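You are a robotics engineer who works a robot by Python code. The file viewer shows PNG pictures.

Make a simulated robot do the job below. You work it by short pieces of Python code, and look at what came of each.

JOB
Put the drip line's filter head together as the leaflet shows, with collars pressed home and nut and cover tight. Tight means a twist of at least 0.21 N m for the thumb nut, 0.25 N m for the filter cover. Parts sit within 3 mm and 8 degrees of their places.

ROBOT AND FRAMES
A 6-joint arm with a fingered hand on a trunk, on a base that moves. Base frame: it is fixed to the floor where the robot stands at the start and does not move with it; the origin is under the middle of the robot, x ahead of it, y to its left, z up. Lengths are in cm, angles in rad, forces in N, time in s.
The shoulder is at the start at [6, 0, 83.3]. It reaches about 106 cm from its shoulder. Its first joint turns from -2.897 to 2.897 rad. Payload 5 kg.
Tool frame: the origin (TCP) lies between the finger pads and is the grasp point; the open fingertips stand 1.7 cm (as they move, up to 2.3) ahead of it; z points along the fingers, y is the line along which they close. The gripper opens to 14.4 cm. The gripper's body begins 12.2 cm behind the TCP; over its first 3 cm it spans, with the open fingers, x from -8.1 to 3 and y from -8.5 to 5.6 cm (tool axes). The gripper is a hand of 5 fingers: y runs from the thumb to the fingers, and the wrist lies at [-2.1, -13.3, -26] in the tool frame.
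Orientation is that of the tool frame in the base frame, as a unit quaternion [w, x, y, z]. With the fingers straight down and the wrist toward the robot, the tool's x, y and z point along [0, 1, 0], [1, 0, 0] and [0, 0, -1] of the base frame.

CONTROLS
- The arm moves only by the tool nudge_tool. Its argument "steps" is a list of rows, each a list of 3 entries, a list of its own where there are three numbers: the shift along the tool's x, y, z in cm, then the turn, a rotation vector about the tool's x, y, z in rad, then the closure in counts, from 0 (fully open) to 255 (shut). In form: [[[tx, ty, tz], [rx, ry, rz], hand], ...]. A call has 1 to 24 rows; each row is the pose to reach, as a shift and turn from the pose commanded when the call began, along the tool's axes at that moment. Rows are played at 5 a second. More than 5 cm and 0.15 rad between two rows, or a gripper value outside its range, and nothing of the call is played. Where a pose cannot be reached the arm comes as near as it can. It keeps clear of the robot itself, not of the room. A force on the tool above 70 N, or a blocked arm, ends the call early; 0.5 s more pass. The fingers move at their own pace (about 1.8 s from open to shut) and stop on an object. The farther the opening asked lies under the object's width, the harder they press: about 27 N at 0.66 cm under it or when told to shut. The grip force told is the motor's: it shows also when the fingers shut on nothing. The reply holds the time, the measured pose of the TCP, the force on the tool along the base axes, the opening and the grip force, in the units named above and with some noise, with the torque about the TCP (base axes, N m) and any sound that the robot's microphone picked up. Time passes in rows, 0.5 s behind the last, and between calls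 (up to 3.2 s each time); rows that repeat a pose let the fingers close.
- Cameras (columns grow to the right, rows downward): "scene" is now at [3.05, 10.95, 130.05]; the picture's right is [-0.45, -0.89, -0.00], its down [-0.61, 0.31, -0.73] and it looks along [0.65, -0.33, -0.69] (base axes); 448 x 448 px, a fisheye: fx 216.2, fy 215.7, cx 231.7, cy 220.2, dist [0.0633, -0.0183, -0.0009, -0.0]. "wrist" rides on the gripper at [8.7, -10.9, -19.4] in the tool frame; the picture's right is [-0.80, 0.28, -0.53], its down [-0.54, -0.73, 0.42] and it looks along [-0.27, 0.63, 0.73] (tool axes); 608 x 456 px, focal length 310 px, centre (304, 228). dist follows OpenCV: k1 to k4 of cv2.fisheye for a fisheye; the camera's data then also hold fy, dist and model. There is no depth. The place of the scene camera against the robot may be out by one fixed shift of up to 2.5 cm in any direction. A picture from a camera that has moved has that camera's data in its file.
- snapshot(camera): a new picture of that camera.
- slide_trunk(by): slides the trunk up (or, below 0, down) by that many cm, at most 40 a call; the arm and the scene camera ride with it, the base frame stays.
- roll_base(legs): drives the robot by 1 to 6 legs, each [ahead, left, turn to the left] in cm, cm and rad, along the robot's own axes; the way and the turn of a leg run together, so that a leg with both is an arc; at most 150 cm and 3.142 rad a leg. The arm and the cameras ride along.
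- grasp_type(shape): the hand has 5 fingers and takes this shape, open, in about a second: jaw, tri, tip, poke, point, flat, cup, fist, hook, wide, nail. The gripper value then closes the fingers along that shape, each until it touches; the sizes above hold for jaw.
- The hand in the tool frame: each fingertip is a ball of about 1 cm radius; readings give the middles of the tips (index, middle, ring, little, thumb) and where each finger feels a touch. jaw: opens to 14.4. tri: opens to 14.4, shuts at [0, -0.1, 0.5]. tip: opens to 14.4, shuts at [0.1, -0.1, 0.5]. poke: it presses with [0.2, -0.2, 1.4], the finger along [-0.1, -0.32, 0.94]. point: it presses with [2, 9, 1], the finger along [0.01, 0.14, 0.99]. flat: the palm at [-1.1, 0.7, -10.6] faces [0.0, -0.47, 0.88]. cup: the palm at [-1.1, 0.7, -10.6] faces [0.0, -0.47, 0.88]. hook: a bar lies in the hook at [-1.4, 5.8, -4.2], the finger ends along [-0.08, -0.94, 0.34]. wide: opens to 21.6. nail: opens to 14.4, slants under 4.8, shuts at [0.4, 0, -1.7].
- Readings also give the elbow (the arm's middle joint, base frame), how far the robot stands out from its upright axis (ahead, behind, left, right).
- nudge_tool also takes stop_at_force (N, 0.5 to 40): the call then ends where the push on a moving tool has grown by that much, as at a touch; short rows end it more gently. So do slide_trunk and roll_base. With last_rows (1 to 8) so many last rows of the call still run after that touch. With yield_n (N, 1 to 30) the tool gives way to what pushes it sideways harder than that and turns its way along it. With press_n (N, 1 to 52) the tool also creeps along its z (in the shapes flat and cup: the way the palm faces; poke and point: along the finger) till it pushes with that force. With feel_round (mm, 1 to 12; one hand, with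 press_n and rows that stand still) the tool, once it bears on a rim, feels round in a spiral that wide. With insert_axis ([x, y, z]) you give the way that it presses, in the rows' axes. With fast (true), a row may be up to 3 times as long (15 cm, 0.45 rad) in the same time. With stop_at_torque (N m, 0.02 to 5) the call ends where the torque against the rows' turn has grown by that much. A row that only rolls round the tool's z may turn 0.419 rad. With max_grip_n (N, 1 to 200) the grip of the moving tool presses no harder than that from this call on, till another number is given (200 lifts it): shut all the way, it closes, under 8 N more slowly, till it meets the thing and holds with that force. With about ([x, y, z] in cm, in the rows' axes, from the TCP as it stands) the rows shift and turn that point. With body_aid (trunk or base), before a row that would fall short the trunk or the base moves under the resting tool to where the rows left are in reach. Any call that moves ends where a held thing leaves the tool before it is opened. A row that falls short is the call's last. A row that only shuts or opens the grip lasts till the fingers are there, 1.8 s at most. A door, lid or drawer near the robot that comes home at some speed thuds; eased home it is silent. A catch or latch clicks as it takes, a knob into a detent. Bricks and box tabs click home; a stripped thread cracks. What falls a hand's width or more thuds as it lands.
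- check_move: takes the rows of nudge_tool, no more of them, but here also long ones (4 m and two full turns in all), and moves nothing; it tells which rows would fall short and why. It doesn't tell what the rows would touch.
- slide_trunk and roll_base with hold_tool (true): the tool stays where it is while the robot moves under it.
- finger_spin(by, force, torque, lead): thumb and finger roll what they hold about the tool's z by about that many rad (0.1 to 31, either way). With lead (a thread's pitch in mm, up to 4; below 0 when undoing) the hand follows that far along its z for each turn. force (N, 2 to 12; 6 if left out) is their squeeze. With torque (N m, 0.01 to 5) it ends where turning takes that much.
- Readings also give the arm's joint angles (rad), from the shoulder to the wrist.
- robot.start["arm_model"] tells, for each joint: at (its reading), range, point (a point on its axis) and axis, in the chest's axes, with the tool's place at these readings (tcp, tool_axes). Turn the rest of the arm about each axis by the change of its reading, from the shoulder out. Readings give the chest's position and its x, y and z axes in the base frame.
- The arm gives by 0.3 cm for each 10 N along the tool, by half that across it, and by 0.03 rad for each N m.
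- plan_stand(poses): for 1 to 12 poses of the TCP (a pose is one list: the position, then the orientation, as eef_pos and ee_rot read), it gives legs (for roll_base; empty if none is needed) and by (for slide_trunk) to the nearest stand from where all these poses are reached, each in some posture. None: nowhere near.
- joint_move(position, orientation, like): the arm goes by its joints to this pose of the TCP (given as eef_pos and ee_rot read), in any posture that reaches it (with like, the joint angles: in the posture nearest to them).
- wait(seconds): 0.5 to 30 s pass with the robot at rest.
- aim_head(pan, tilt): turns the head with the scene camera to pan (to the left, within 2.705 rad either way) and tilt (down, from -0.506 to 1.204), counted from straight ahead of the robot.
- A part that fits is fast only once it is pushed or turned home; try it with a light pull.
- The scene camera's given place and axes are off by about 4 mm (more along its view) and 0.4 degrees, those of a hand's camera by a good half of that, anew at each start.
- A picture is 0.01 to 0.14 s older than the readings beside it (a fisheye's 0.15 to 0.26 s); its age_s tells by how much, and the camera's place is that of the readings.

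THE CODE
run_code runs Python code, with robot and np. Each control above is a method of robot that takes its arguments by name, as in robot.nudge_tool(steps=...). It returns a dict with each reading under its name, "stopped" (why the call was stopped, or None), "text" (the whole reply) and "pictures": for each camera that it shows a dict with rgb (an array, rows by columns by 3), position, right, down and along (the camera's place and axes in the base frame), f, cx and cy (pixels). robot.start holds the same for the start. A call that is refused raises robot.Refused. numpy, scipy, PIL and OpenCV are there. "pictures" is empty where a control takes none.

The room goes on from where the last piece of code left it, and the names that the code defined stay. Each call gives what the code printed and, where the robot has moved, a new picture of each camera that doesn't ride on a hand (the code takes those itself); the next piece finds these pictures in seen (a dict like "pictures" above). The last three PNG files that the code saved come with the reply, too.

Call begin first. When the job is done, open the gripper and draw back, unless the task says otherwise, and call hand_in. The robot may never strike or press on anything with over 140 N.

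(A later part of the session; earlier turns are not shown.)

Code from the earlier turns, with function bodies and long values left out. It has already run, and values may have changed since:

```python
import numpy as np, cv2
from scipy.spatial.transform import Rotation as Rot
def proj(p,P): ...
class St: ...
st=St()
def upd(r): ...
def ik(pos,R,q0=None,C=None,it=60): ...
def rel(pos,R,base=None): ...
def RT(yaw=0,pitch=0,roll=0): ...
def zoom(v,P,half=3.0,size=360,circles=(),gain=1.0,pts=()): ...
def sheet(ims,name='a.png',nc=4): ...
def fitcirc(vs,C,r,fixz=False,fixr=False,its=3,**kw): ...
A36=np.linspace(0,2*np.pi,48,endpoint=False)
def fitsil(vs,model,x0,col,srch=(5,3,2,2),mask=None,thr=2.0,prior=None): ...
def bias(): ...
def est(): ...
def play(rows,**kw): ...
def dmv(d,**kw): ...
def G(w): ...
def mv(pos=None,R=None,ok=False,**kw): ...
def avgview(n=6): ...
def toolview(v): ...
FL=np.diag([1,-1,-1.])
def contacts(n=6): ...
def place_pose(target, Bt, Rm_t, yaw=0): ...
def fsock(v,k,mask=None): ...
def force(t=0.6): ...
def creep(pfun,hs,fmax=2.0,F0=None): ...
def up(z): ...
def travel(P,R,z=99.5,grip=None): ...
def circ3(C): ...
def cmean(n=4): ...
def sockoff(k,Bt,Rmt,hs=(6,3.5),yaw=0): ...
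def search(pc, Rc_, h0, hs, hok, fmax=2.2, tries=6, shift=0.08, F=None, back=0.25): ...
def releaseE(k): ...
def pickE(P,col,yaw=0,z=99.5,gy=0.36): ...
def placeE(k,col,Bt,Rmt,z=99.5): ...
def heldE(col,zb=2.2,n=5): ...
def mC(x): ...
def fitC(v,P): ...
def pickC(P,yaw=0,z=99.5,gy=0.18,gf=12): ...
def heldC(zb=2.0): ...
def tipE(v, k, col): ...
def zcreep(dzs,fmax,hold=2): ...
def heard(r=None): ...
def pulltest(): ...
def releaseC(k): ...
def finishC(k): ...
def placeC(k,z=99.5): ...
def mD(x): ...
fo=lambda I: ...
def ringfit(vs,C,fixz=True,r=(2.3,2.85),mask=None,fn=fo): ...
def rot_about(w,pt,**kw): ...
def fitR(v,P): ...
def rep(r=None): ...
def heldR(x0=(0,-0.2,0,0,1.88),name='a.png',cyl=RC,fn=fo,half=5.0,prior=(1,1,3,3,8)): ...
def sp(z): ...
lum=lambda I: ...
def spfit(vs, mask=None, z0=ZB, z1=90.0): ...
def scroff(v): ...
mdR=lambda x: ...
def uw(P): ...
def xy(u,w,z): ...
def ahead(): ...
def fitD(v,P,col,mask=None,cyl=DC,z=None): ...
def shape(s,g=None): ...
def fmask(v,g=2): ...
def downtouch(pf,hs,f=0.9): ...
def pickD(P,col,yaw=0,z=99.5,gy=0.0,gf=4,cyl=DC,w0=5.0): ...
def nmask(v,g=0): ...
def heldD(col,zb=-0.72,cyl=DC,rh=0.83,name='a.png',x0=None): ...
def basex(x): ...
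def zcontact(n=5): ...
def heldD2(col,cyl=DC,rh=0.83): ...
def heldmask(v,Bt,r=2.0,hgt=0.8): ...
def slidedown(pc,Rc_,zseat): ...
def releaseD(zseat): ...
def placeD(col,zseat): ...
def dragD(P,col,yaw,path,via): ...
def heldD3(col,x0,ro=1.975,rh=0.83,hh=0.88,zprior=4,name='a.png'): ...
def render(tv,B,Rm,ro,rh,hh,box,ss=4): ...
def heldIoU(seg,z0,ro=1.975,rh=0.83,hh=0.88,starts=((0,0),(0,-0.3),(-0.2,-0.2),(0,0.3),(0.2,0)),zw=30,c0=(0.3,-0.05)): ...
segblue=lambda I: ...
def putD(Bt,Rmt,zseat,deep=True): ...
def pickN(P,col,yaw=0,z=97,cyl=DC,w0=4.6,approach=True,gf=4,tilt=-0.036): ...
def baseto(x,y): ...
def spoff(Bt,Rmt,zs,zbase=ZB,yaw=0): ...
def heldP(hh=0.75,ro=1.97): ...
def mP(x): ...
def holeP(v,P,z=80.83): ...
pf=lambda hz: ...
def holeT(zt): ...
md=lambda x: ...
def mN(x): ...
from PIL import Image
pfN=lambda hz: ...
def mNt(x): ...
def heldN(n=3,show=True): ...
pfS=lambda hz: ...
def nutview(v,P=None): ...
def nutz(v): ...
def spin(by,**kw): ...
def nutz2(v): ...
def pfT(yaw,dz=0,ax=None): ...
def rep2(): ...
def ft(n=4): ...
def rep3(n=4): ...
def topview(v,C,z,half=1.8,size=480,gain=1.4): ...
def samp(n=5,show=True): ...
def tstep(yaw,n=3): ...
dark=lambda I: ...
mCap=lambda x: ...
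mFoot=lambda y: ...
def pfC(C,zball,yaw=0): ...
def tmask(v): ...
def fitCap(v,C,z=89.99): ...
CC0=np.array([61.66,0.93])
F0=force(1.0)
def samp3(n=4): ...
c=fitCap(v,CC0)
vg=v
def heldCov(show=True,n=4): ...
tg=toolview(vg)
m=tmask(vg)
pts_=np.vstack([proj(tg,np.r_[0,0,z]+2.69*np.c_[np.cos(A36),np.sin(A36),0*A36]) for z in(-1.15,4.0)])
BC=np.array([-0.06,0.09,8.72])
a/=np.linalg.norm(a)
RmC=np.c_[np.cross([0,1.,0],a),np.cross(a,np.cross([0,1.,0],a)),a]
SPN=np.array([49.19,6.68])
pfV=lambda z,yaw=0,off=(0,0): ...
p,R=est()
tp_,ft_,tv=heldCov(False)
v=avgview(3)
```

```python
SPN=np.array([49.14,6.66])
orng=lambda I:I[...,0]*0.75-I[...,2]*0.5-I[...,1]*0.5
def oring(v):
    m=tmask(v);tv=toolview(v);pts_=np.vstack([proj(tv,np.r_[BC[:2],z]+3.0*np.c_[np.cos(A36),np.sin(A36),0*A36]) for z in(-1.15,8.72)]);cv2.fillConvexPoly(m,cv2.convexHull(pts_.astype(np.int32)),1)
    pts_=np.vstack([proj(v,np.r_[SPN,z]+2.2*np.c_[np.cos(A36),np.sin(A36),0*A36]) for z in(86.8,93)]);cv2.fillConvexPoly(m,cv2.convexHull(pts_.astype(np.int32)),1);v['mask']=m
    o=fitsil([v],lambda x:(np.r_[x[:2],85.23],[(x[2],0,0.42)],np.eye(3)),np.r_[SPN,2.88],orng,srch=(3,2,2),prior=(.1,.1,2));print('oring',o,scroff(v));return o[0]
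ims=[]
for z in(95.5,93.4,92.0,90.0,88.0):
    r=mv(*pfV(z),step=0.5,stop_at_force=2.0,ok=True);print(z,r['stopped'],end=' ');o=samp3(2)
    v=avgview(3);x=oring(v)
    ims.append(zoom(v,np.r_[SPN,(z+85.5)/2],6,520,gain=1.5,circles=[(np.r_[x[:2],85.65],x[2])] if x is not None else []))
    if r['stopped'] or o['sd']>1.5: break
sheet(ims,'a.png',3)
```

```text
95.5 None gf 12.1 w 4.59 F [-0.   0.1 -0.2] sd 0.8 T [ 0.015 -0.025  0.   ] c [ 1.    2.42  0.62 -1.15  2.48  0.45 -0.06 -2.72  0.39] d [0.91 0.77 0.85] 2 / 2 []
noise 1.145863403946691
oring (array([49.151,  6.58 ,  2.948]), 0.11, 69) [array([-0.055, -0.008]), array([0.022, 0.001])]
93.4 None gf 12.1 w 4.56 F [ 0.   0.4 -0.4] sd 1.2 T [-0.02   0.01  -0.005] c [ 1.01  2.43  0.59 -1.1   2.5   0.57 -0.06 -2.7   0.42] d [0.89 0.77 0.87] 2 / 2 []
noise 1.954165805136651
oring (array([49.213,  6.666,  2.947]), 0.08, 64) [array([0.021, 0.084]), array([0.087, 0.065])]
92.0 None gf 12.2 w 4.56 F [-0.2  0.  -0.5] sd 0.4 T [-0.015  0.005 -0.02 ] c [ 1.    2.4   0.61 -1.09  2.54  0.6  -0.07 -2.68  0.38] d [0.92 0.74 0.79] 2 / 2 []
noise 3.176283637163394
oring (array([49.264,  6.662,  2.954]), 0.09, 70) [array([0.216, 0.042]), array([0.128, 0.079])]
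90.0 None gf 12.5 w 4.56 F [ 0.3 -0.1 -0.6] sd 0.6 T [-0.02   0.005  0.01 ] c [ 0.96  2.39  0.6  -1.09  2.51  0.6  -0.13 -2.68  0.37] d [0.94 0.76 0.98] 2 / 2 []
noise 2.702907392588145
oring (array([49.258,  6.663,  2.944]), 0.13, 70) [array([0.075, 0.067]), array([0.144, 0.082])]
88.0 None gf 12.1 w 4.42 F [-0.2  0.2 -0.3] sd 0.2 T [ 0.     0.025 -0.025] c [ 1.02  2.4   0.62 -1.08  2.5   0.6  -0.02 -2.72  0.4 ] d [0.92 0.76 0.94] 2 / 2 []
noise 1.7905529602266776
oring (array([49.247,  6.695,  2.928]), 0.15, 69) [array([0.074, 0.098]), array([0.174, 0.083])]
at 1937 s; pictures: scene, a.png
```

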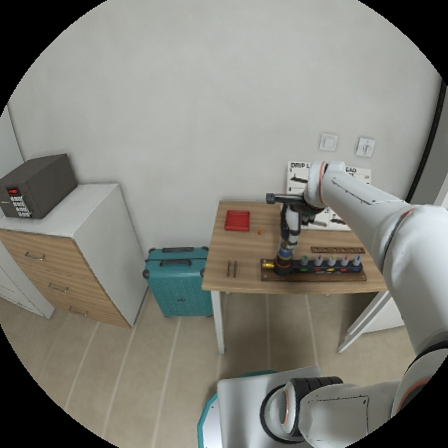

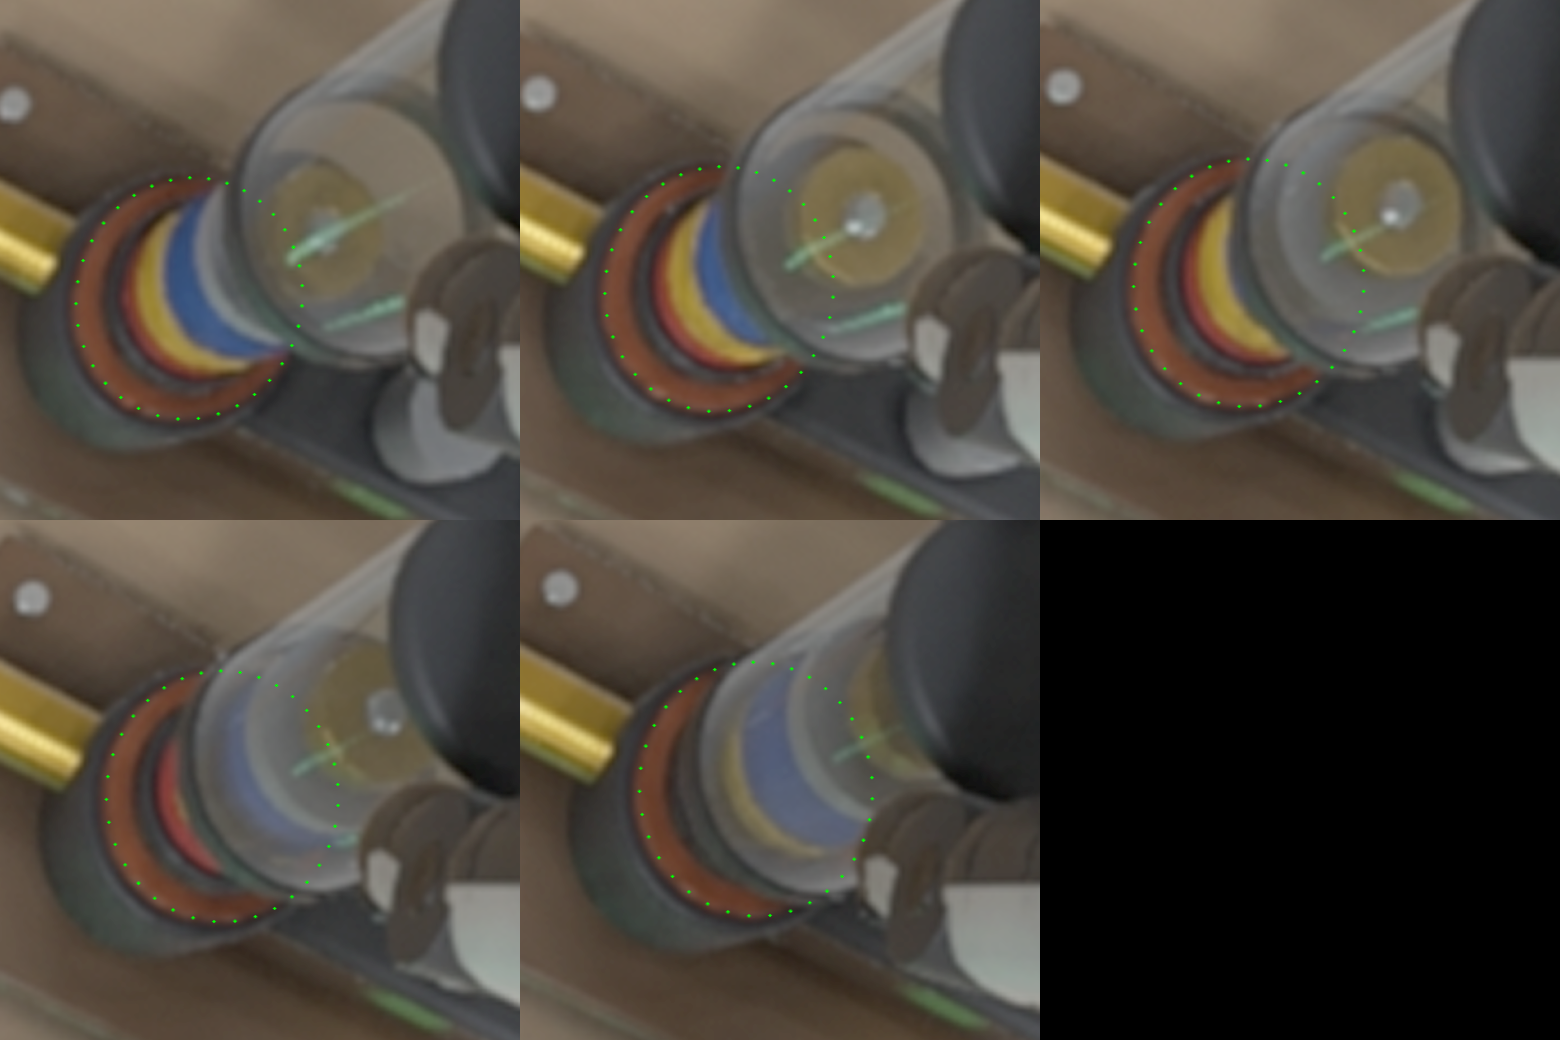

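```python
SPN=np.array([49.21,6.70])
mv(*pfV(87.2),step=0.5,stop_at_force=2.0);F0=force(1.0);print(F0)
hz,F=creep(lambda z:pfV(z),[87.0,86.85,86.7,86.6,86.5,86.4,86.3,86.2,86.1,86.0,85.9,85.8,85.7,85.6,85.5],fmax=2.5,F0=F0)
print(hz,F);o=samp3(4);print(st.r['eef_pos'],est()[0])
v=avgview(3);sheet([zoom(v,np.r_[SPN,87],5.5,750,gain=1.5)],'a.png',1)
```

```text
[ 0.26 -0.31 -0.76]
87.0 [-0.29  0.19 -0.02] 4.42 12.1 []
86.85 [0.05 0.58 0.23] 4.42 11.6 []
86.7 [ 0.76  1.65 -0.16] 4.42 12.9 []
86.6 [-0.86  2.77  1.01] 4.42 12.3 []
86.6 [-0.86  2.77  1.01]
gf 12.2 w 4.68 F [-0.6  2.5  0.2] sd 1.1 T [ 0.023 -0.015  0.005] c [ 0.99  2.39  0.6  -1.09  2.51  0.55 -0.07 -2.7   0.4 ] d [0.89 0.73 0.95] 4 / 4 []
[49.27, 6.64, 95.31] [49.264  6.73  95.32 ]
noise 1.4958577582402925
at 1944 s; pictures: scene, a.png
```

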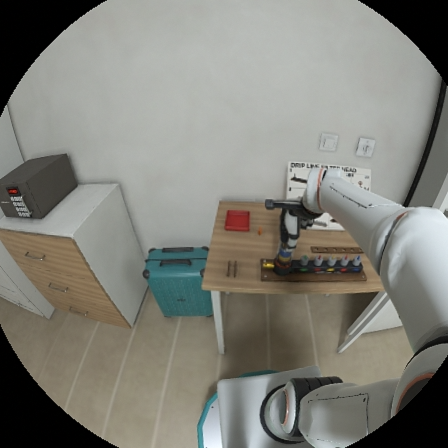

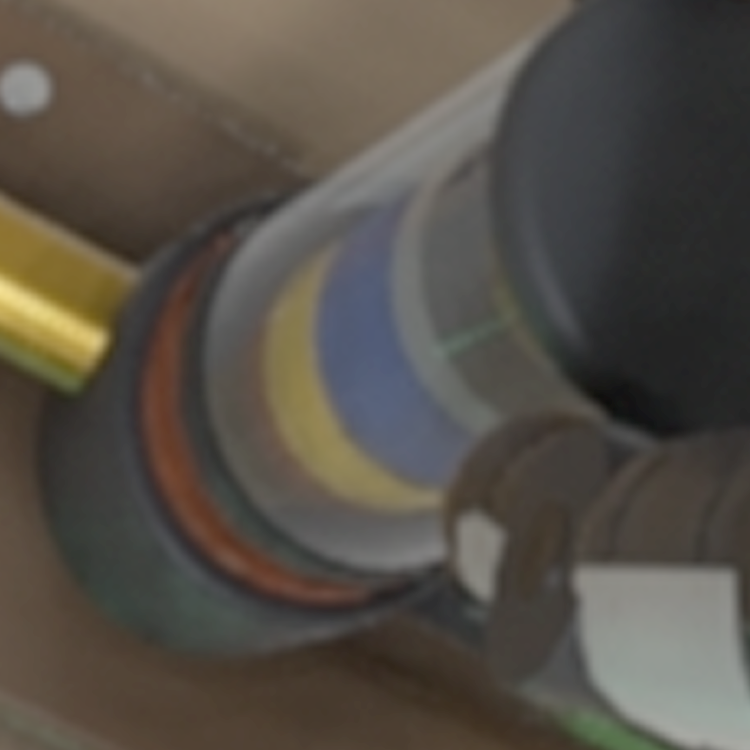

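```python
off=np.array([-0.02,0.07])
def vstep(z,yaw=0,n=2,**kw):
    r=mv(*pfV(z,yaw,off),step=0.4,ok=True,**kw);h=heard(r);print('z %.2f yaw %.1f'%(z,yaw),off.round(2),r['stopped'],h,end=' ');o=samp3(n);o['stop']=r['stopped'];o['h']=h;o['dF']=o['F']-[0,0,-0.55];return o
for z in(86.6,86.5,86.4,86.3,86.2,86.1,86.0,85.9,85.8,85.7,85.6):
    o=vstep(z)
    if o['dF'][2]>2.5 or np.linalg.norm(o['dF'][:2])>4 or o['stop']: break
    if np.linalg.norm(o['dF'][:2])>0.8: off=off+0.02*o['dF'][:2]
ZV=z
v=avgview(3);sheet([zoom(v,np.r_[SPN,87],5.5,750,gain=1.5)],'a.png',1)
```

```text
z 86.60 yaw 0.0 [-0.02  0.07] None [] gf 12.3 w 4.69 F [ 1.  -0.3  0.5] sd 0.6 T [-0.02 -0.12  0.07] c [ 1.    2.48  0.62 -1.14  2.51  0.52 -0.1  -2.67  0.4 ] d [0.8  0.77 0.86] 2 / 2 []
z 86.50 yaw 0.0 [0.   0.06] None [] gf 12.1 w 4.69 F [-0.  -0.6  1. ] sd 1.0 T [ 0.005 -0.1   -0.02 ] c [ 0.96  2.41  0.56 -1.08  2.56  0.55 -0.08 -2.74  0.36] d [0.88 0.63 0.8 ] 2 / 2 []
z 86.40 yaw 0.0 [0.   0.06] None [] gf 12.3 w 4.7 F [-1.  -0.   2.9] sd 0.5 T [ 0.005 -0.05  -0.03 ] c [ 0.88  2.38  0.61 -1.1   2.48  0.5  -0.08 -2.66  0.36] d [0.93 0.71 0.87] 2 / 2 []
noise 2.4578880095194786
at 1949 s; pictures: scene, a.png
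```

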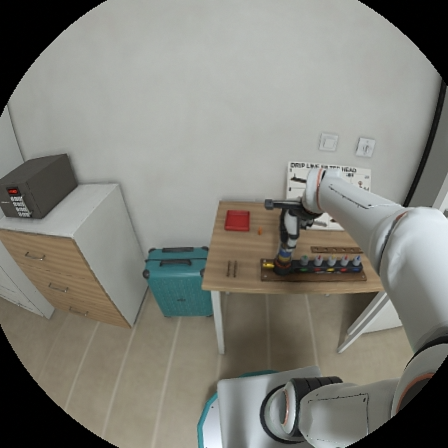

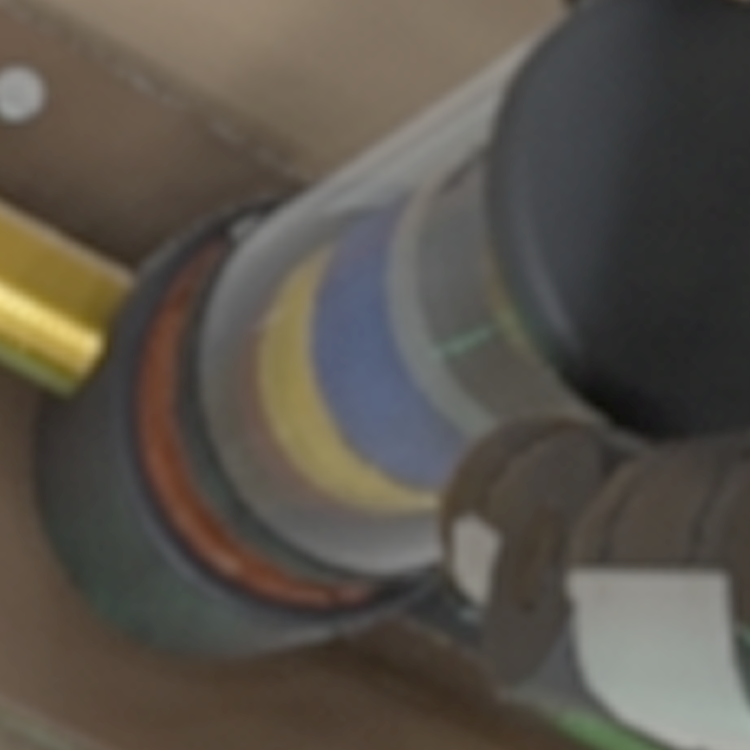

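```python
yaw=0
for k in range(6):
    yaw-=10;o=vstep(ZV,yaw,rstep=0.06,stop_at_torque=0.2)
    if o['stop'] or abs(o['T'][2])>0.2 or np.linalg.norm(o['dF'])>8: break
    if np.linalg.norm(o['dF'][:2])>0.8: off=off+0.015*o['dF'][:2]
    ZV+=0.025*(o['dF'][2]-3.0)
print(ZV,st.r['joint angles'])
v=avgview(3);sheet([zoom(v,np.r_[SPN,87],5.5,750,gain=1.5)],'a.png',1)
```

```text
z 86.40 yaw -10.0 [0.   0.06] None [] gf 12.2 w 4.72 F [-1.8  0.6  3.5] sd 0.2 T [-0.015 -0.07   0.035] c [ 0.91  2.43  0.64 -1.15  2.49  0.48 -0.14 -2.8   0.39] d [0.69 0.69 0.75] 2 / 2 []
z 86.43 yaw -20.0 [-0.03  0.07] None [] gf 11.8 w 4.61 F [ 0.6 -1.   3. ] sd 0.4 T [-0.005  0.005  0.035] c [ 0.83  2.41  0.66 -1.06  2.56  0.51 -0.12 -2.71  0.4 ] d [0.87 0.68 0.83] 2 / 2 []
z 86.44 yaw -30.0 [-0.02  0.06] None [] gf 12.5 w 4.62 F [-1.1 -0.5  3.3] sd 0.5 T [0.025 0.04  0.03 ] c [ 0.91  2.38  0.55 -1.1   2.47  0.5  -0.1  -2.68  0.4 ] d [0.86 0.76 0.92] 2 / 2 []
z 86.46 yaw -40.0 [-0.03  0.05] None [] gf 11.9 w 4.62 F [-0.8 -0.6  2.9] sd 0.4 T [0.015 0.005 0.03 ] c [ 0.88  2.41  0.62 -1.1   2.51  0.47 -0.1  -2.7   0.42] d [0.85 0.74 0.91] 2 / 2 []
z 86.47 yaw -50.0 [-0.05  0.04] None [] gf 11.3 w 4.63 F [1.  1.5 3.1] sd 0.4 T [-0.015  0.     0.035] c [ 0.91  2.45  0.57 -1.03  2.55  0.5  -0.08 -2.69  0.36] d [0.79 0.8  0.86] 2 / 2 []
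z 86.49 yaw -60.0 [-0.03  0.06] None [] gf 11.7 w 4.63 F [ 1.2 -1.2  2.9] sd 0.5 T [-0.06  0.01  0.04] c [ 0.92  2.49  0.66 -1.13  2.53  0.62 -0.11 -2.72  0.35] d [0.76 0.8  0.83] 2 / 2 []
86.49812500000002 [-0.108, -0.099, 0.0, 1.993, -1.063, 1.375, 1.185]
noise 1.5554102270029697
at 1961 s; pictures: scene, a.png
```

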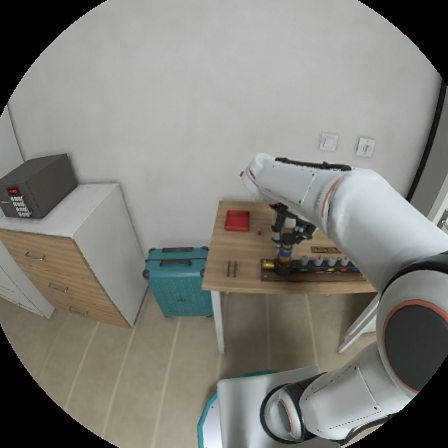

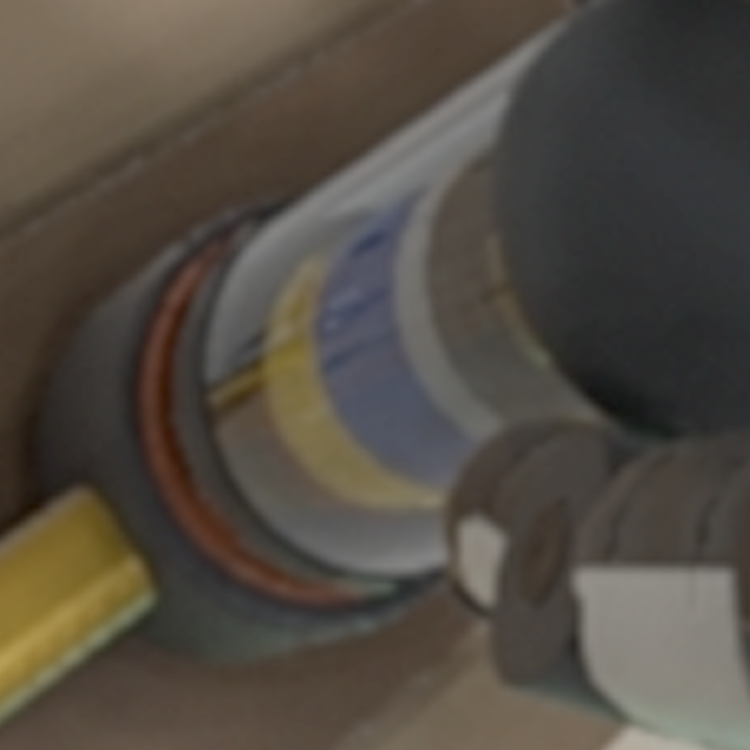

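```python
for dz in(0.15,0.28,0.4):
    o=vstep(ZV+dz,yaw)
    if o['dF'][2]<-2: break
o=vstep(ZV+0.12,yaw)
rows=[]
for y_ in range(-50,91,10):
    t,w=rel(*pfV(ZV+0.12,y_,off));rows.append([t.tolist(),w.tolist(),st.grip])
print(robot.check_move(steps=rows)['text'])
rows=[]
for y_ in range(-70,-101,-10):
    t,w=rel(*pfV(ZV+0.12,y_,off));rows.append([t.tolist(),w.tolist(),st.grip])
print(robot.check_move(steps=rows)['text'])
q=None
for y_ in range(-90,91,30):
    q,e=ik(*pfV(ZV,y_,off));print(y_,q,e)
```

```text
z 86.65 yaw -60.0 [-0.01  0.05] None [] gf 12.5 w 4.59 F [ 1.8  0.4 -0.7] sd 0.6 T [-0.055  0.005  0.04 ] c [ 0.92  2.46  0.55 -1.06  2.48  0.65 -0.09 -2.72  0.44] d [0.78 0.87 0.83] 2 / 2 []
z 86.78 yaw -60.0 [-0.01  0.05] None [] gf 11.6 w 4.59 F [ 2.3  1.2 -2.8] sd 0.4 T [-0.055 -0.025  0.04 ] c [ 0.92  2.5   0.6  -1.12  2.54  0.61 -0.12 -2.72  0.4 ] d [0.74 0.71 0.82] 2 / 2 []
z 86.62 yaw -60.0 [-0.01  0.05] None [] gf 11.9 w 4.59 F [ 2.  2. -1.] sd 0.2 T [-0.065 -0.01   0.035] c [ 0.88  2.45  0.57 -1.1   2.52  0.56 -0.08 -2.76  0.44] d [0.81 0.82 0.78] 2 / 2 []
every row is in reach
fingertips at the last pose, as now bent (base frame): [[48.6, 10.3, 94.8], [51.0, 9.9, 94.9], [52.6, 5.9, 104.7], [54.4, 5.5, 105.4], [48.6, 3.5, 95.1]]
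every row is in reach
fingertips at the last pose, as now bent (base frame): [[49.3, 3.4, 94.8], [47.0, 4.1, 94.9], [46.1, 8.4, 104.8], [44.5, 9.1, 105.5], [50.5, 10.1, 95.1]]
-90 [-0.127  0.085  0.     1.791 -1.162  1.796  1.425] 0.00030056017549144734
-60 [-0.104 -0.1    0.     1.993 -1.059  1.373  1.179] 0.000495677925017492
-30 [ 0.015 -0.243  0.     2.128 -0.78   0.945  0.709] 0.01757260608451695
0 [ 0.207 -0.273  0.     2.155 -0.145  0.732 -0.255] 0.006679476043706237
30 [ 0.366 -0.171  0.     2.063  0.3    0.971 -1.274] 0.0026051920465367446
60 [ 0.428  0.004  0.     1.884  0.28   1.376 -1.943] 0.008008638979283148
90 [ 0.406  0.188  0.     1.666  0.057  1.785 -2.483] 0.0009685735704105952
at 1965 s; pictures: scene
```

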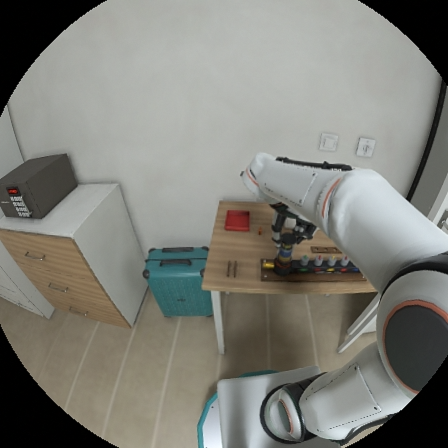

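```python
CT=np.array([-0.08,0.0,0.55]);OFF={};LOG=[]
AXV=SPN+np.array([0.02,0.03])
def pG(yaw,zb,o=np.zeros(2)):
    R=RT(yaw);return np.r_[AXV+o,zb]-R@CT,R
def arc(y0,y1,zb0,zb1,o0=np.zeros(2),o1=np.zeros(2),dy=4.0,grip=None,**kw):
    b=bias();n=int(np.ceil(abs(y1-y0)/dy-1e-6));n=max(n,1);rows=[]
    if grip is not None: st.grip=grip
    for i in range(1,n+1):
        s=i/n;p,R=pG(y0+(y1-y0)*s,zb0+(zb1-zb0)*s,o0+(o1-o0)*s)
        t,w=rel(p-b[:3],Rot.from_rotvec(-b[3:]).as_matrix()@R);rows.append([t.tolist(),w.tolist(),st.grip])
    return play(rows,**kw)
def regrip(y0,y1,zb,g=12):
    play([[[0,0,0],[0,0,0],G(7.2)]]*3);assert st.r['gripper_width']>6.6,st.r['gripper_width']
    mv(*pG(y0,zb),step=1,stop_at_force=4)
    r=arc(y0,y1,zb,zb,dy=6,stop_at_force=5);assert not r['stopped'],r['text']
    o=OFF.get(y1,np.zeros(2));mv(*pG(y1,zb,o))
    play([[[0,0,0],[0,0,0],G(5.9)]]*2,max_grip_n=g);play([[[0,0,0],[0,0,0],255]]*3,max_grip_n=g);print('grip',end=' ');return samp3(2)
def stroke(y0,y1,zb,dy=15,tmax=0.14,pitch=0.3):
    y=y0;o=OFF.get(y0,np.zeros(2)).copy()
    while y>y1:
        yn=y-dy;on=OFF.get(yn,o).copy();zn=zb-pitch*dy/360
        r=arc(y,yn,zb,zn,o,on,stop_at_torque=0.2);h=heard(r);print('yaw',yn,'zb %.2f'%zn,on.round(2),r['stopped'],h,end=' ');s=samp3(1)
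        LOG.append((yn,zn,s['F'],s['T']));y,zb,o=yn,zn,on
        if r['stopped'] or h or s['T'][2]>tmax or np.linalg.norm(s['F'])>10 or s['n']==0: return y,zb,o,False
        OFF[y]=o+0.015*s['F'][:2];zb+=0.02*(s['F'][2]-1.0)
    return y,zb,o,True
ZBL=94.75
regrip(-60,60,ZBL)
y,ZBL,oo,okk=stroke(60,-60,ZBL)
v=avgview(3);VCV=[v];sheet([zoom(v,np.r_[SPN,87],5.5,750,gain=1.5)],'a.png',1)
```

```text
grip gf 12.1 w 4.7 F [-0.1  1.   0.2] sd 0.2 T [ 0.005 -0.02   0.035] c [ 0.97  2.43  0.5  -1.12  2.44  0.54 -0.14 -2.82  0.42] d [0.7  0.81 0.85] 2 / 2 []
yaw 45 zb 94.74 [0. 0.] None [] gf 12.3 w 4.33 F [ 0.   1.6 -0.2] sd 0.0 T [0.01 0.01 0.06] c [ 0.87  2.36  0.59 -1.08  2.43  0.63 -0.26 -2.74  0.53] d [0.79 0.77 0.84] 1 / 1 []
yaw 30 zb 94.70 [0. 0.] None [] gf 12.4 w 4.38 F [-0.8  0.2  0.5] sd 0.0 T [-0.03  0.06  0.  ] c [ 0.87  2.3   0.62 -1.17  2.34  0.66 -0.19 -2.84  0.55] d [0.8  0.85 0.78] 1 / 1 []
yaw 15 zb 94.68 [0. 0.] None [] gf 11.8 w 4.4 F [-0.7 -0.6  1.5] sd 0.0 T [-0.01  0.02  0.03] c [ 0.89  2.39  0.6  -1.25  2.46  0.66 -0.17 -2.78  0.42] d [0.79 0.74 0.88] 1 / 1 []
yaw 0 zb 94.67 [0. 0.] None [] gf 12.0 w 4.45 F [-0.  -0.8  1.2] sd 0.0 T [-0.02  0.    0.  ] c [ 1.01  2.38  0.68 -1.21  2.41  0.61 -0.11 -2.81  0.38] d [0.78 0.72 0.82] 1 / 1 []
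yaw -15 zb 94.67 [0. 0.] None [] gf 12.1 w 4.48 F [-1.  -0.8  1.1] sd 0.0 T [0.01 0.02 0.  ] c [ 0.9   2.43  0.68 -1.12  2.44  0.56 -0.09 -2.76  0.4 ] d [0.76 0.7  0.86] 1 / 1 []
yaw -30 zb 94.65 [0. 0.] None [] gf 11.7 w 4.46 F [ 2.  -1.7  0.8] sd 0.0 T [ 0.01 -0.03  0.04] c [ 0.92  2.46  0.55 -1.17  2.47  0.61 -0.21 -2.78  0.41] d [0.71 0.66 0.83] 1 / 1 []
yaw -45 zb 94.64 [0. 0.] None [] gf 12.1 w 4.46 F [-0.8 -1.8  0. ] sd 0.0 T [-0.01 -0.01  0.04] c [ 0.95  2.36  0.61 -1.23  2.51  0.67 -0.16 -2.75  0.32] d [0.8  0.77 0.86] 1 / 1 []
yaw -60 zb 94.61 [0. 0.] None [] gf 11.8 w 4.41 F [-1.6 -1.4  1.5] sd 0.0 T [ 0.   -0.03  0.  ] c [ 0.88  2.37  0.64 -1.2   2.5   0.68 -0.15 -2.69  0.48] d [0.82 0.78 0.93] 1 / 1 []
noise 5.858037354710828
at 1990 s; pictures: scene, a.png
```

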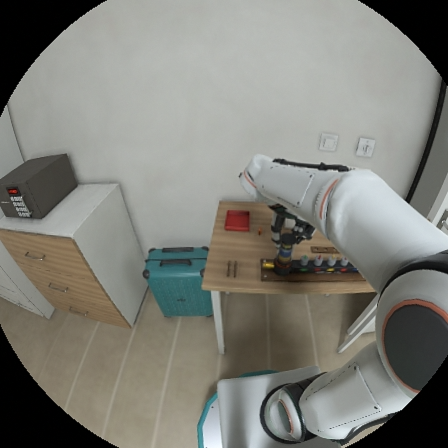

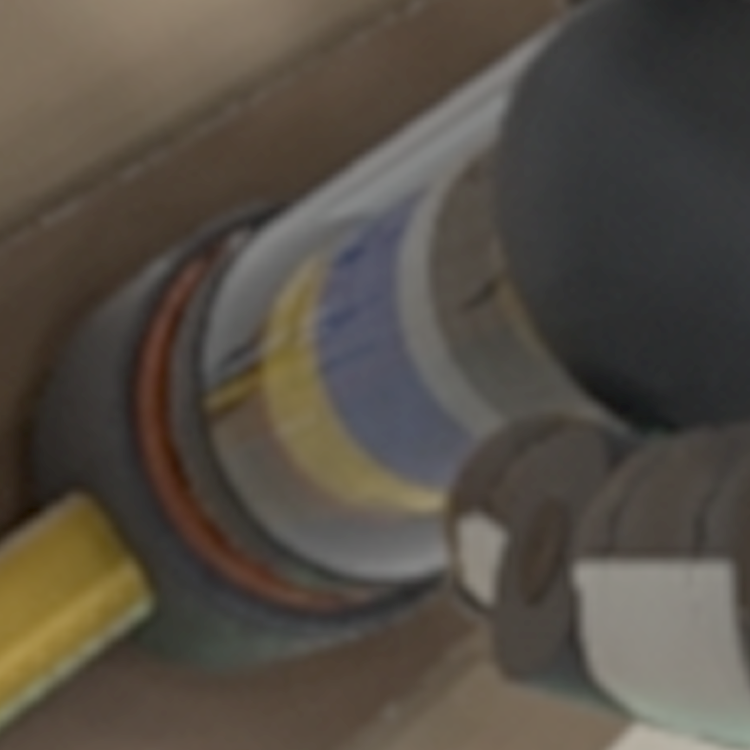

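```python
for k in range(3):
    regrip(y,60,ZBL)
    y,ZBL,oo,okk=stroke(60,-60,ZBL)
    VCV.append(avgview(2))
    if not okk: break
sheet([zoom(v,np.r_[SPN,87],5.5,500,gain=1.5) for v in VCV],'a.png',4)
```

```text
grip gf 12.3 w 4.7 F [0.7 0.7 0.2] sd 0.4 T [ 0.01  -0.04  -0.005] c [ 1.01  2.41  0.52 -1.1   2.44  0.6  -0.12 -2.68  0.38] d [0.74 0.97 0.94] 2 / 2 []
yaw 45 zb 94.60 [0.   0.02] None [] gf 11.7 w 4.65 F [1.4 0.6 0.1] sd 0.0 T [-0.01  0.    0.03] c [ 1.1   2.32  0.62 -1.07  2.48  0.54 -0.22 -2.69  0.35] d [0.82 0.94 0.88] 1 / 1 []
yaw 30 zb 94.57 [-0.01  0.  ] None [] gf 11.7 w 4.64 F [ 0.8  0.4 -0.1] sd 0.0 T [-0.03  0.01  0.05] c [ 0.98  2.39  0.5  -1.08  2.48  0.54 -0.13 -2.69  0.37] d [0.8  0.94 0.87] 1 / 1 []
yaw 15 zb 94.54 [-0.01 -0.01] None [] gf 12.3 w 4.5 F [ 1.9 -1.5  0.4] sd 0.0 T [-0.02  0.01  0.  ] c [ 1.04  2.37  0.61 -1.12  2.49  0.62 -0.07 -2.73  0.39] d [0.79 0.92 0.85] 1 / 1 []
yaw 0 zb 94.51 [-0.   -0.01] None [] gf 12.2 w 4.48 F [ 0.  -0.7  0.4] sd 0.0 T [ 0.01 -0.03  0.05] c [ 0.92  2.33  0.65 -1.13  2.45  0.58 -0.17 -2.71  0.45] d [0.88 0.96 0.88] 1 / 1 []
yaw -15 zb 94.49 [-0.01 -0.01] None [] gf 11.7 w 4.49 F [ 0.  -0.8 -0.2] sd 0.0 T [-0.04 -0.04  0.  ] c [ 1.02  2.43  0.7  -1.04  2.56  0.61 -0.06 -2.7   0.41] d [0.75 0.86 0.88] 1 / 1 []
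yaw -30 zb 94.45 [ 0.03 -0.03] None [] gf 11.9 w 4.49 F [-0.6 -0.7  1.4] sd 0.0 T [-0.01 -0.01  0.05] c [ 0.93  2.44  0.66 -1.21  2.56  0.57 -0.09 -2.75  0.35] d [0.78 0.85 0.83] 1 / 1 []
yaw -45 zb 94.45 [-0.01 -0.03] None [] gf 11.8 w 4.49 F [ 1.3 -2.  -0.1] sd 0.0 T [-0.02 -0.02  0.05] c [ 1.01  2.38  0.58 -1.12  2.44  0.61 -0.14 -2.74  0.48] d [0.79 0.97 0.8 ] 1 / 1 []
yaw -60 zb 94.41 [-0.02 -0.02] None [] gf 12.1 w 4.49 F [-0.4 -2.   1.1] sd 0.0 T [-0.07 -0.03  0.04] c [ 1.01  2.44  0.6  -1.13  2.5   0.61 -0.24 -2.68  0.54] d [0.74 0.91 0.95] 1 / 1 []
noise 2.9347477639187614
grip gf 12.1 w 4.61 F [ 0.6 -0.5  1.5] sd 0.4 T [ 0.005  0.    -0.025] c [ 0.94  2.37  0.62 -1.06  2.49  0.6  -0.15 -2.69  0.41] d [0.92 0.74 0.96] 2 / 2 []
yaw 45 zb 94.40 [0.02 0.03] None [] gf 11.9 w 4.61 F [-1.8 -0.4  1.3] sd 0.0 T [-0.01  0.    0.02] c [ 0.9   2.42  0.53 -1.02  2.41  0.6  -0.07 -2.76  0.36] d [0.76 0.83 0.88] 1 / 1 []
yaw 30 zb 94.40 [-0.    0.01] None [] gf 12.2 w 4.58 F [-1.2 -1.1  1.1] sd 0.0 T [0.02 0.04 0.01] c [ 0.9   2.43  0.62 -1.11  2.49  0.65 -0.13 -2.82  0.42] d [0.75 0.73 0.78] 1 / 1 []
yaw 15 zb 94.39 [ 0.02 -0.03] None [] gf 12.1 w 4.44 F [-0.2 -1.2  1.4] sd 0.0 T [0.02 0.03 0.05] c [ 0.98  2.36  0.62 -0.88  2.5   0.67 -0.13 -2.79  0.37] d [0.8  0.8  0.86] 1 / 1 []
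yaw 0 zb 94.38 [ 0.   -0.02] None [] gf 11.9 w 4.42 F [-1.6 -2.6  1.7] sd 0.0 T [-0.01  0.02  0.03] c [ 0.94  2.42  0.61 -0.96  2.47  0.58 -0.12 -2.76  0.45] d [0.76 0.94 0.88] 1 / 1 []
yaw -15 zb 94.38 [-0.01 -0.03] None [] gf 11.7 w 4.46 F [-1.4 -2.6  1.8] sd 0.0 T [ 0.01 -0.01  0.  ] c [ 1.08  2.45  0.6  -1.02  2.48  0.59  0.03 -2.74  0.43] d [0.69 0.91 0.91] 1 / 1 []
yaw -30 zb 94.39 [ 0.02 -0.04] None [] gf 11.7 w 4.51 F [-2.4 -3.   1.6] sd 0.0 T [-0.01  0.01  0.04] c [ 0.99  2.42  0.62 -1.15  2.53  0.63 -0.13 -2.75  0.46] d [0.74 0.83 0.92] 1 / 1 []
yaw -45 zb 94.38 [ 0.01 -0.06] None [] gf 12.2 w 4.57 F [-2.3 -1.4  0.2] sd 0.0 T [-0.01 -0.03  0.01] c [ 0.98  2.35  0.65 -0.98  2.53  0.65  0.02 -2.68  0.41] d [0.81 0.88 0.95] 1 / 1 []
yaw -60 zb 94.36 [-0.03 -0.05] None [] gf 12.0 w 4.54 F [-2.1 -1.3  0.9] sd 0.0 T [-0.02 -0.01  0.02] c [ 1.04  2.45  0.52 -1.01  2.49  0.61 -0.05 -2.68  0.41] d [0.72 0.91 0.93] 1 / 1 []
noise 1.2704911724489536
grip gf 11.7 w 4.57 F [0.2 0.  0. ] sd 0.2 T [-0.015 -0.005 -0.02 ] c [ 0.94  2.42  0.57 -0.95  2.47  0.6  -0.08 -2.78  0.4 ] d [0.82 0.8  0.77] 2 / 2 []
yaw 45 zb 94.34 [-0.    0.03] None [] gf 12.0 w 4.56 F [ 1.4 -0.9  1.6] sd 0.0 T [ 0.04 -0.03  0.03] c [ 0.86  2.29  0.61 -0.98  2.5   0.6  -0.1  -2.74  0.41] d [0.97 0.76 0.87] 1 / 1 []
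yaw 30 zb 94.34 [-0.02 -0.01] None [] gf 11.7 w 4.55 F [ 2.3 -1.4 -0.3] sd 0.0 T [-0.01 -0.07  0.01] c [ 0.91  2.46  0.62 -1.04  2.53  0.61 -0.16 -2.83  0.44] d [0.79 0.71 0.79] 1 / 1 []
yaw 15 zb 94.30 [ 0.01 -0.05] None [] gf 12.4 w 4.55 F [ 2.4 -1.1  0.7] sd 0.0 T [ 0.01 -0.05  0.02] c [ 0.85  2.43  0.57 -0.98  2.46  0.57 -0.09 -2.78  0.33] d [0.85 0.8  0.83] 1 / 1 []
yaw 0 zb 94.28 [-0.02 -0.06] None [] gf 12.1 w 4.54 F [ 2.2 -4.   1. ] sd 0.0 T [-0.06 -0.04 -0.02] c [ 0.98  2.4   0.63 -0.97  2.51  0.62 -0.01 -2.71  0.38] d [0.82 0.76 0.85] 1 / 1 []
yaw -15 zb 94.27 [-0.03 -0.06] None [] gf 12.4 w 4.58 F [ 2.9 -3.   1.2] sd 0.0 T [-0.03 -0.02  0.03] c [ 0.96  2.33  0.59 -0.98  2.48  0.61  0.01 -2.72  0.34] d [0.89 0.78 0.84] 1 / 1 []
yaw -30 zb 94.26 [-0.02 -0.08] None [] gf 12.6 w 4.58 F [ 0.9 -2.3  1.4] sd 0.0 T [-0.03 -0.04  0.03] c [ 0.96  2.43  0.57 -1.01  2.41  0.68 -0.02 -2.72  0.44] d [0.8  0.84 0.84] 1 / 1 []
yaw -45 zb 94.26 [-0.03 -0.08] None [] gf 12.2 w 4.55 F [-0.2 -1.5  1.1] sd 0.0 T [-0.07 -0.01  0.02] c [ 0.94  2.42  0.66 -1.03  2.48  0.62 -0.12 -2.63  0.42] d [0.82 0.77 0.95] 1 / 1 []
yaw -60 zb 94.25 [-0.06 -0.07] None [] gf 12.0 w 4.55 F [ 1.9 -2.  -0. ] sd 0.0 T [-0.05 -0.01  0.04] c [ 1.02  2.46  0.66 -0.94  2.48  0.59  0.07 -2.65  0.43] d [0.75 0.8  0.92] 1 / 1 []
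noise 1.0825625094315563
at 2064 s; pictures: scene, a.png
```

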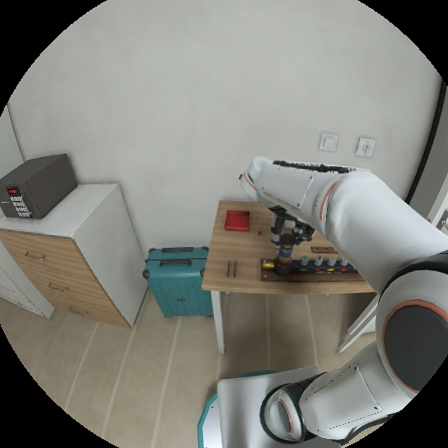

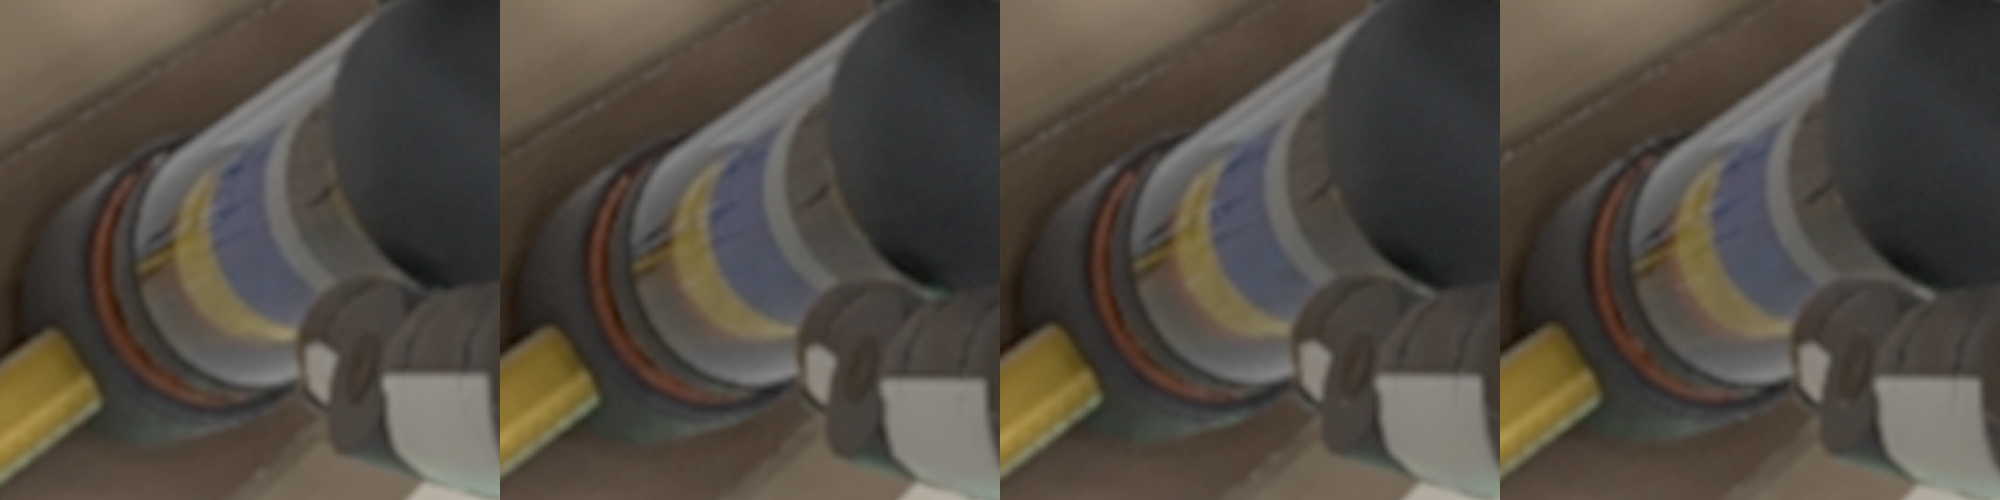

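```python
import io,contextlib
for k in range(3):
    buf=io.StringIO();n0=len(LOG)
    with contextlib.redirect_stdout(buf):
        regrip(y,60,ZBL)
        y,ZBL,oo,okk=stroke(60,-60,ZBL,tmax=0.12)
        VCV.append(avgview(2))
    print('zb %.2f'%ZBL,'Tz',[round(l[3][2],2) for l in LOG[n0:]],'Fz',[l[2][2].round(1) for l in LOG[n0:]])
    if not okk: print(buf.getvalue());break
sheet([zoom(v,np.r_[SPN,87],5.5,500,gain=1.5) for v in VCV[-4:]],'a.png',4)
```

```text
zb 94.00 Tz [np.float64(0.06), np.float64(0.03), np.float64(0.04), np.float64(0.02), np.float64(0.02), np.float64(0.0), np.float64(0.04), np.float64(0.02)] Fz [np.float64(0.1), np.float64(-0.3), np.float64(0.3), np.float64(-0.1), np.float64(0.2), np.float64(0.4), np.float64(-0.5), np.float64(1.6)]
zb 93.85 Tz [np.float64(0.01), np.float64(0.05), np.float64(0.07), np.float64(0.06), np.float64(0.02), np.float64(-0.04), np.float64(0.02), np.float64(0.02)] Fz [np.float64(0.0), np.float64(-0.4), np.float64(0.6), np.float64(1.1), np.float64(0.8), np.float64(0.8), np.float64(1.3), np.float64(1.4)]
zb 93.72 Tz [np.float64(0.01), np.float64(0.0), np.float64(0.06), np.float64(0.07), np.float64(0.03), np.float64(0.03), np.float64(0.04), np.float64(0.07)] Fz [np.float64(0.2), np.float64(0.1), np.float64(0.7), np.float64(0.6), np.float64(1.4), np.float64(0.8), np.float64(0.9), np.float64(1.4)]
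at 2137 s; pictures: scene, a.png
```

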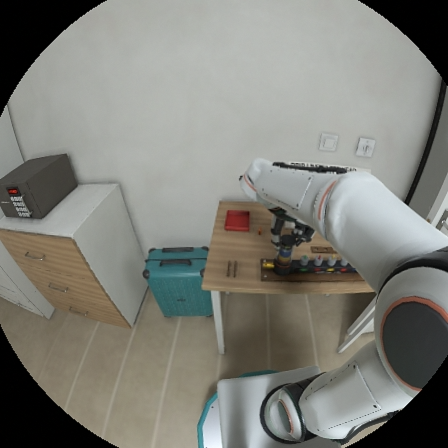

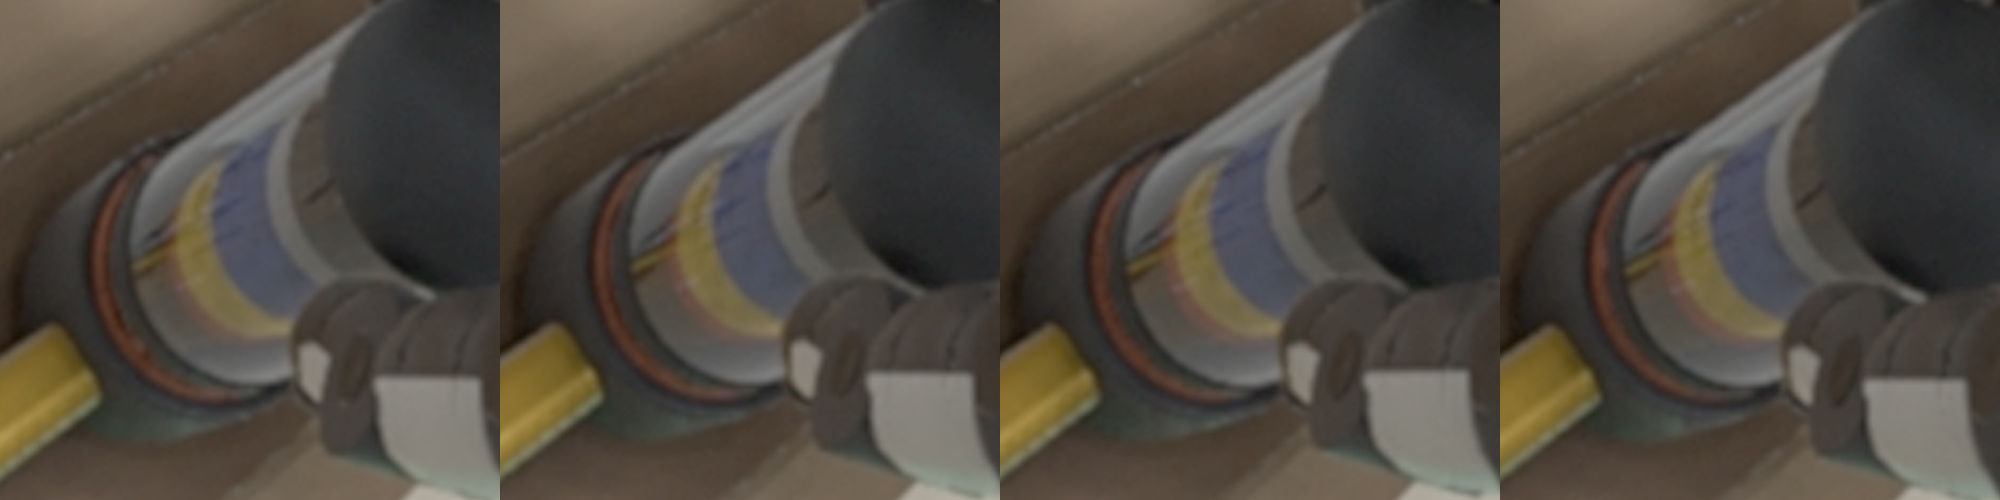

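```python
def capz(v,z0):
    v['mask']=tmask(v);d=np.r_[AXV,z0]-v['position'];s=np.array([-d[1],d[0]]);s/=np.linalg.norm(s)
    o=fitsil([v],lambda x:(np.r_[AXV+x[1]*s,x[0]-0.4],[(2.69,0,0.4)],np.eye(3)),[z0,0],dark,srch=(5,3,2,2));return o[0].round(2),o[1:]
for i,v in enumerate(VCV): print(i,capz(v,96.3-0.1*i))
regrip(y,60,ZBL,g=16)
y,ZBL,oo,okk=stroke(60,-60,ZBL,dy=7.5,tmax=0.13)
VCV.append(avgview(2));print(capz(VCV[-1],95.6))
sheet([zoom(v,np.r_[SPN,87],5.5,600,gain=1.5) for v in VCV[-2:]],'a.png',2)
```

```text
0 (array([96.27, -0.06]), (0.12, 47))
1 (array([96.16, -0.04]), (0.13, 47))
2 (array([96.12,  0.02]), (0.17, 45))
3 (array([96.08, -0.01]), (0.17, 43))
4 (array([95.92, -0.04]), (0.16, 41))
5 (array([95.74, -0.01]), (0.1, 45))
6 (array([95.65,  0.02]), (0.12, 43))
grip gf 15.9 w 4.65 F [ 0.4 -0.3  0.1] sd 0.4 T [-0.02   0.    -0.005] c [ 0.9   2.41  0.58 -0.9   2.52  0.54 -0.05 -2.78  0.48] d [0.76 0.79 0.81] 2 / 2 []
yaw 52.5 zb 93.71 [0. 0.] None [] gf 15.6 w 4.59 F [ 1.  -0.9  0.2] sd 0.0 T [ 0.03 -0.02  0.05] c [ 1.03  2.35  0.6  -0.93  2.48  0.44  0.04 -2.78  0.4 ] d [0.74 0.82 0.82] 1 / 1 []
yaw 45.0 zb 93.69 [0.   0.04] None [] gf 16.0 w 4.63 F [ 0.7 -3.1  1.1] sd 0.0 T [-0.05  0.02 -0.03] c [ 0.92  2.42  0.48 -0.89  2.56  0.49 -0.12 -2.83  0.4 ] d [0.79 0.76 0.76] 1 / 1 []
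yaw 37.5 zb 93.69 [0.   0.04] None [] gf 16.5 w 4.53 F [ 0.5 -3.6  0.7] sd 0.0 T [ 0.04 -0.02  0.01] c [ 0.9   2.42  0.64 -0.94  2.54  0.51 -0.03 -2.82  0.43] d [0.72 0.77 0.77] 1 / 1 []
yaw 30.0 zb 93.67 [-0.02 -0.03] None [] gf 15.8 w 4.53 F [ 0.9 -3.   0.5] sd 0.0 T [-0.03 -0.06  0.07] c [ 0.87  2.41  0.54 -0.94  2.57  0.43 -0.02 -2.77  0.36] d [0.74 0.74 0.82] 1 / 1 []
yaw 22.5 zb 93.66 [-0.02 -0.03] None [] gf 15.4 w 4.53 F [ 1.  -2.4  0.6] sd 0.0 T [ 0.03 -0.09  0.03] c [ 0.92  2.41  0.57 -0.98  2.53  0.46 -0.11 -2.68  0.43] d [0.72 0.76 0.91] 1 / 1 []
yaw 15.0 zb 93.64 [-0.01 -0.04] None [] gf 16.5 w 4.51 F [ 0.8 -1.5  1. ] sd 0.0 T [ 0.02 -0.03  0.05] c [ 0.9   2.42  0.65 -0.86  2.47  0.48 -0.14 -2.82  0.39] d [0.72 0.86 0.78] 1 / 1 []
yaw 7.5 zb 93.64 [-0.01 -0.04] None [] gf 15.6 w 4.49 F [ 1.6 -1.3  0.9] sd 0.0 T [-0.01 -0.01  0.05] c [ 0.87  2.39  0.65 -0.86  2.53  0.54 -0.07 -2.71  0.42] d [0.75 0.82 0.88] 1 / 1 []
yaw 0.0 zb 93.63 [ 0.01 -0.05] None [] gf 15.4 w 4.48 F [-0.9 -2.6  2.2] sd 0.0 T [-0.02 -0.05  0.07] c [ 0.91  2.39  0.58 -0.87  2.55  0.5  -0.09 -2.77  0.4 ] d [0.74 0.79 0.76] 1 / 1 []
yaw -7.5 zb 93.65 [ 0.01 -0.05] None [] gf 16.0 w 4.48 F [-1.2 -2.9  2.1] sd 0.0 T [-0.02 -0.01  0.03] c [ 0.9   2.39  0.61 -0.88  2.49  0.48 -0.05 -2.7   0.4 ] d [0.74 0.84 0.83] 1 / 1 []
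yaw -15.0 zb 93.66 [ 0.01 -0.09] None [] gf 15.8 w 4.48 F [-0.6 -2.   1.7] sd 0.0 T [-0.05 -0.01  0.02] c [ 0.94  2.42  0.54 -0.89  2.5   0.54 -0.07 -2.76  0.37] d [0.71 0.83 0.77] 1 / 1 []
yaw -22.5 zb 93.67 [ 0.01 -0.09] None [] gf 16.3 w 4.53 F [-1.5 -1.8  0.6] sd 0.0 T [-0.06  0.02  0.05] c [ 0.9   2.36  0.62 -0.82  2.47  0.45  0.06 -2.78  0.36] d [0.77 0.84 0.87] 1 / 1 []
yaw -30.0 zb 93.66 [-0.   -0.08] None [] gf 16.0 w 4.53 F [-2.2 -1.7  0.4] sd 0.0 T [-0.03  0.01  0.02] c [ 0.93  2.41  0.55 -0.88  2.47  0.54 -0.02 -2.84  0.38] d [0.75 0.82 0.8 ] 1 / 1 []
yaw -37.5 zb 93.64 [-0.   -0.08] None [] gf 15.9 w 4.53 F [-3.5 -1.4  0. ] sd 0.0 T [-0.02  0.05  0.06] c [ 0.93  2.43  0.52 -0.88  2.52  0.55 -0.03 -2.83  0.37] d [0.73 0.75 0.81] 1 / 1 []
yaw -45.0 zb 93.61 [-0.04 -0.07] None [] gf 15.7 w 4.52 F [-2.1 -3.8  0.5] sd 0.0 T [-0.02  0.02  0.05] c [ 0.91  2.32  0.48 -0.99  2.45  0.61 -0.09 -2.64  0.45] d [0.84 0.77 1.  ] 1 / 1 []
yaw -52.5 zb 93.60 [-0.04 -0.07] None [] gf 15.8 w 4.52 F [-1.4 -3.5  1. ] sd 0.0 T [-0.05  0.02  0.  ] c [ 0.84  2.38  0.46 -0.96  2.44  0.63 -0.18 -2.71  0.37] d [0.81 0.79 0.94] 1 / 1 []
yaw -60.0 zb 93.59 [-0.07 -0.09] None [] gf 16.3 w 4.49 F [-2.9 -4.   0.4] sd 0.0 T [-0.04  0.04  0.03] c [ 0.96  2.38  0.52 -0.87  2.56  0.51 -0.02 -2.64  0.36] d [0.76 0.73 1.  ] 1 / 1 []
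noise 1.9437981180852972
(array([95.64, -0.05]), (0.12, 39))
at 2170 s; pictures: scene, a.png
```

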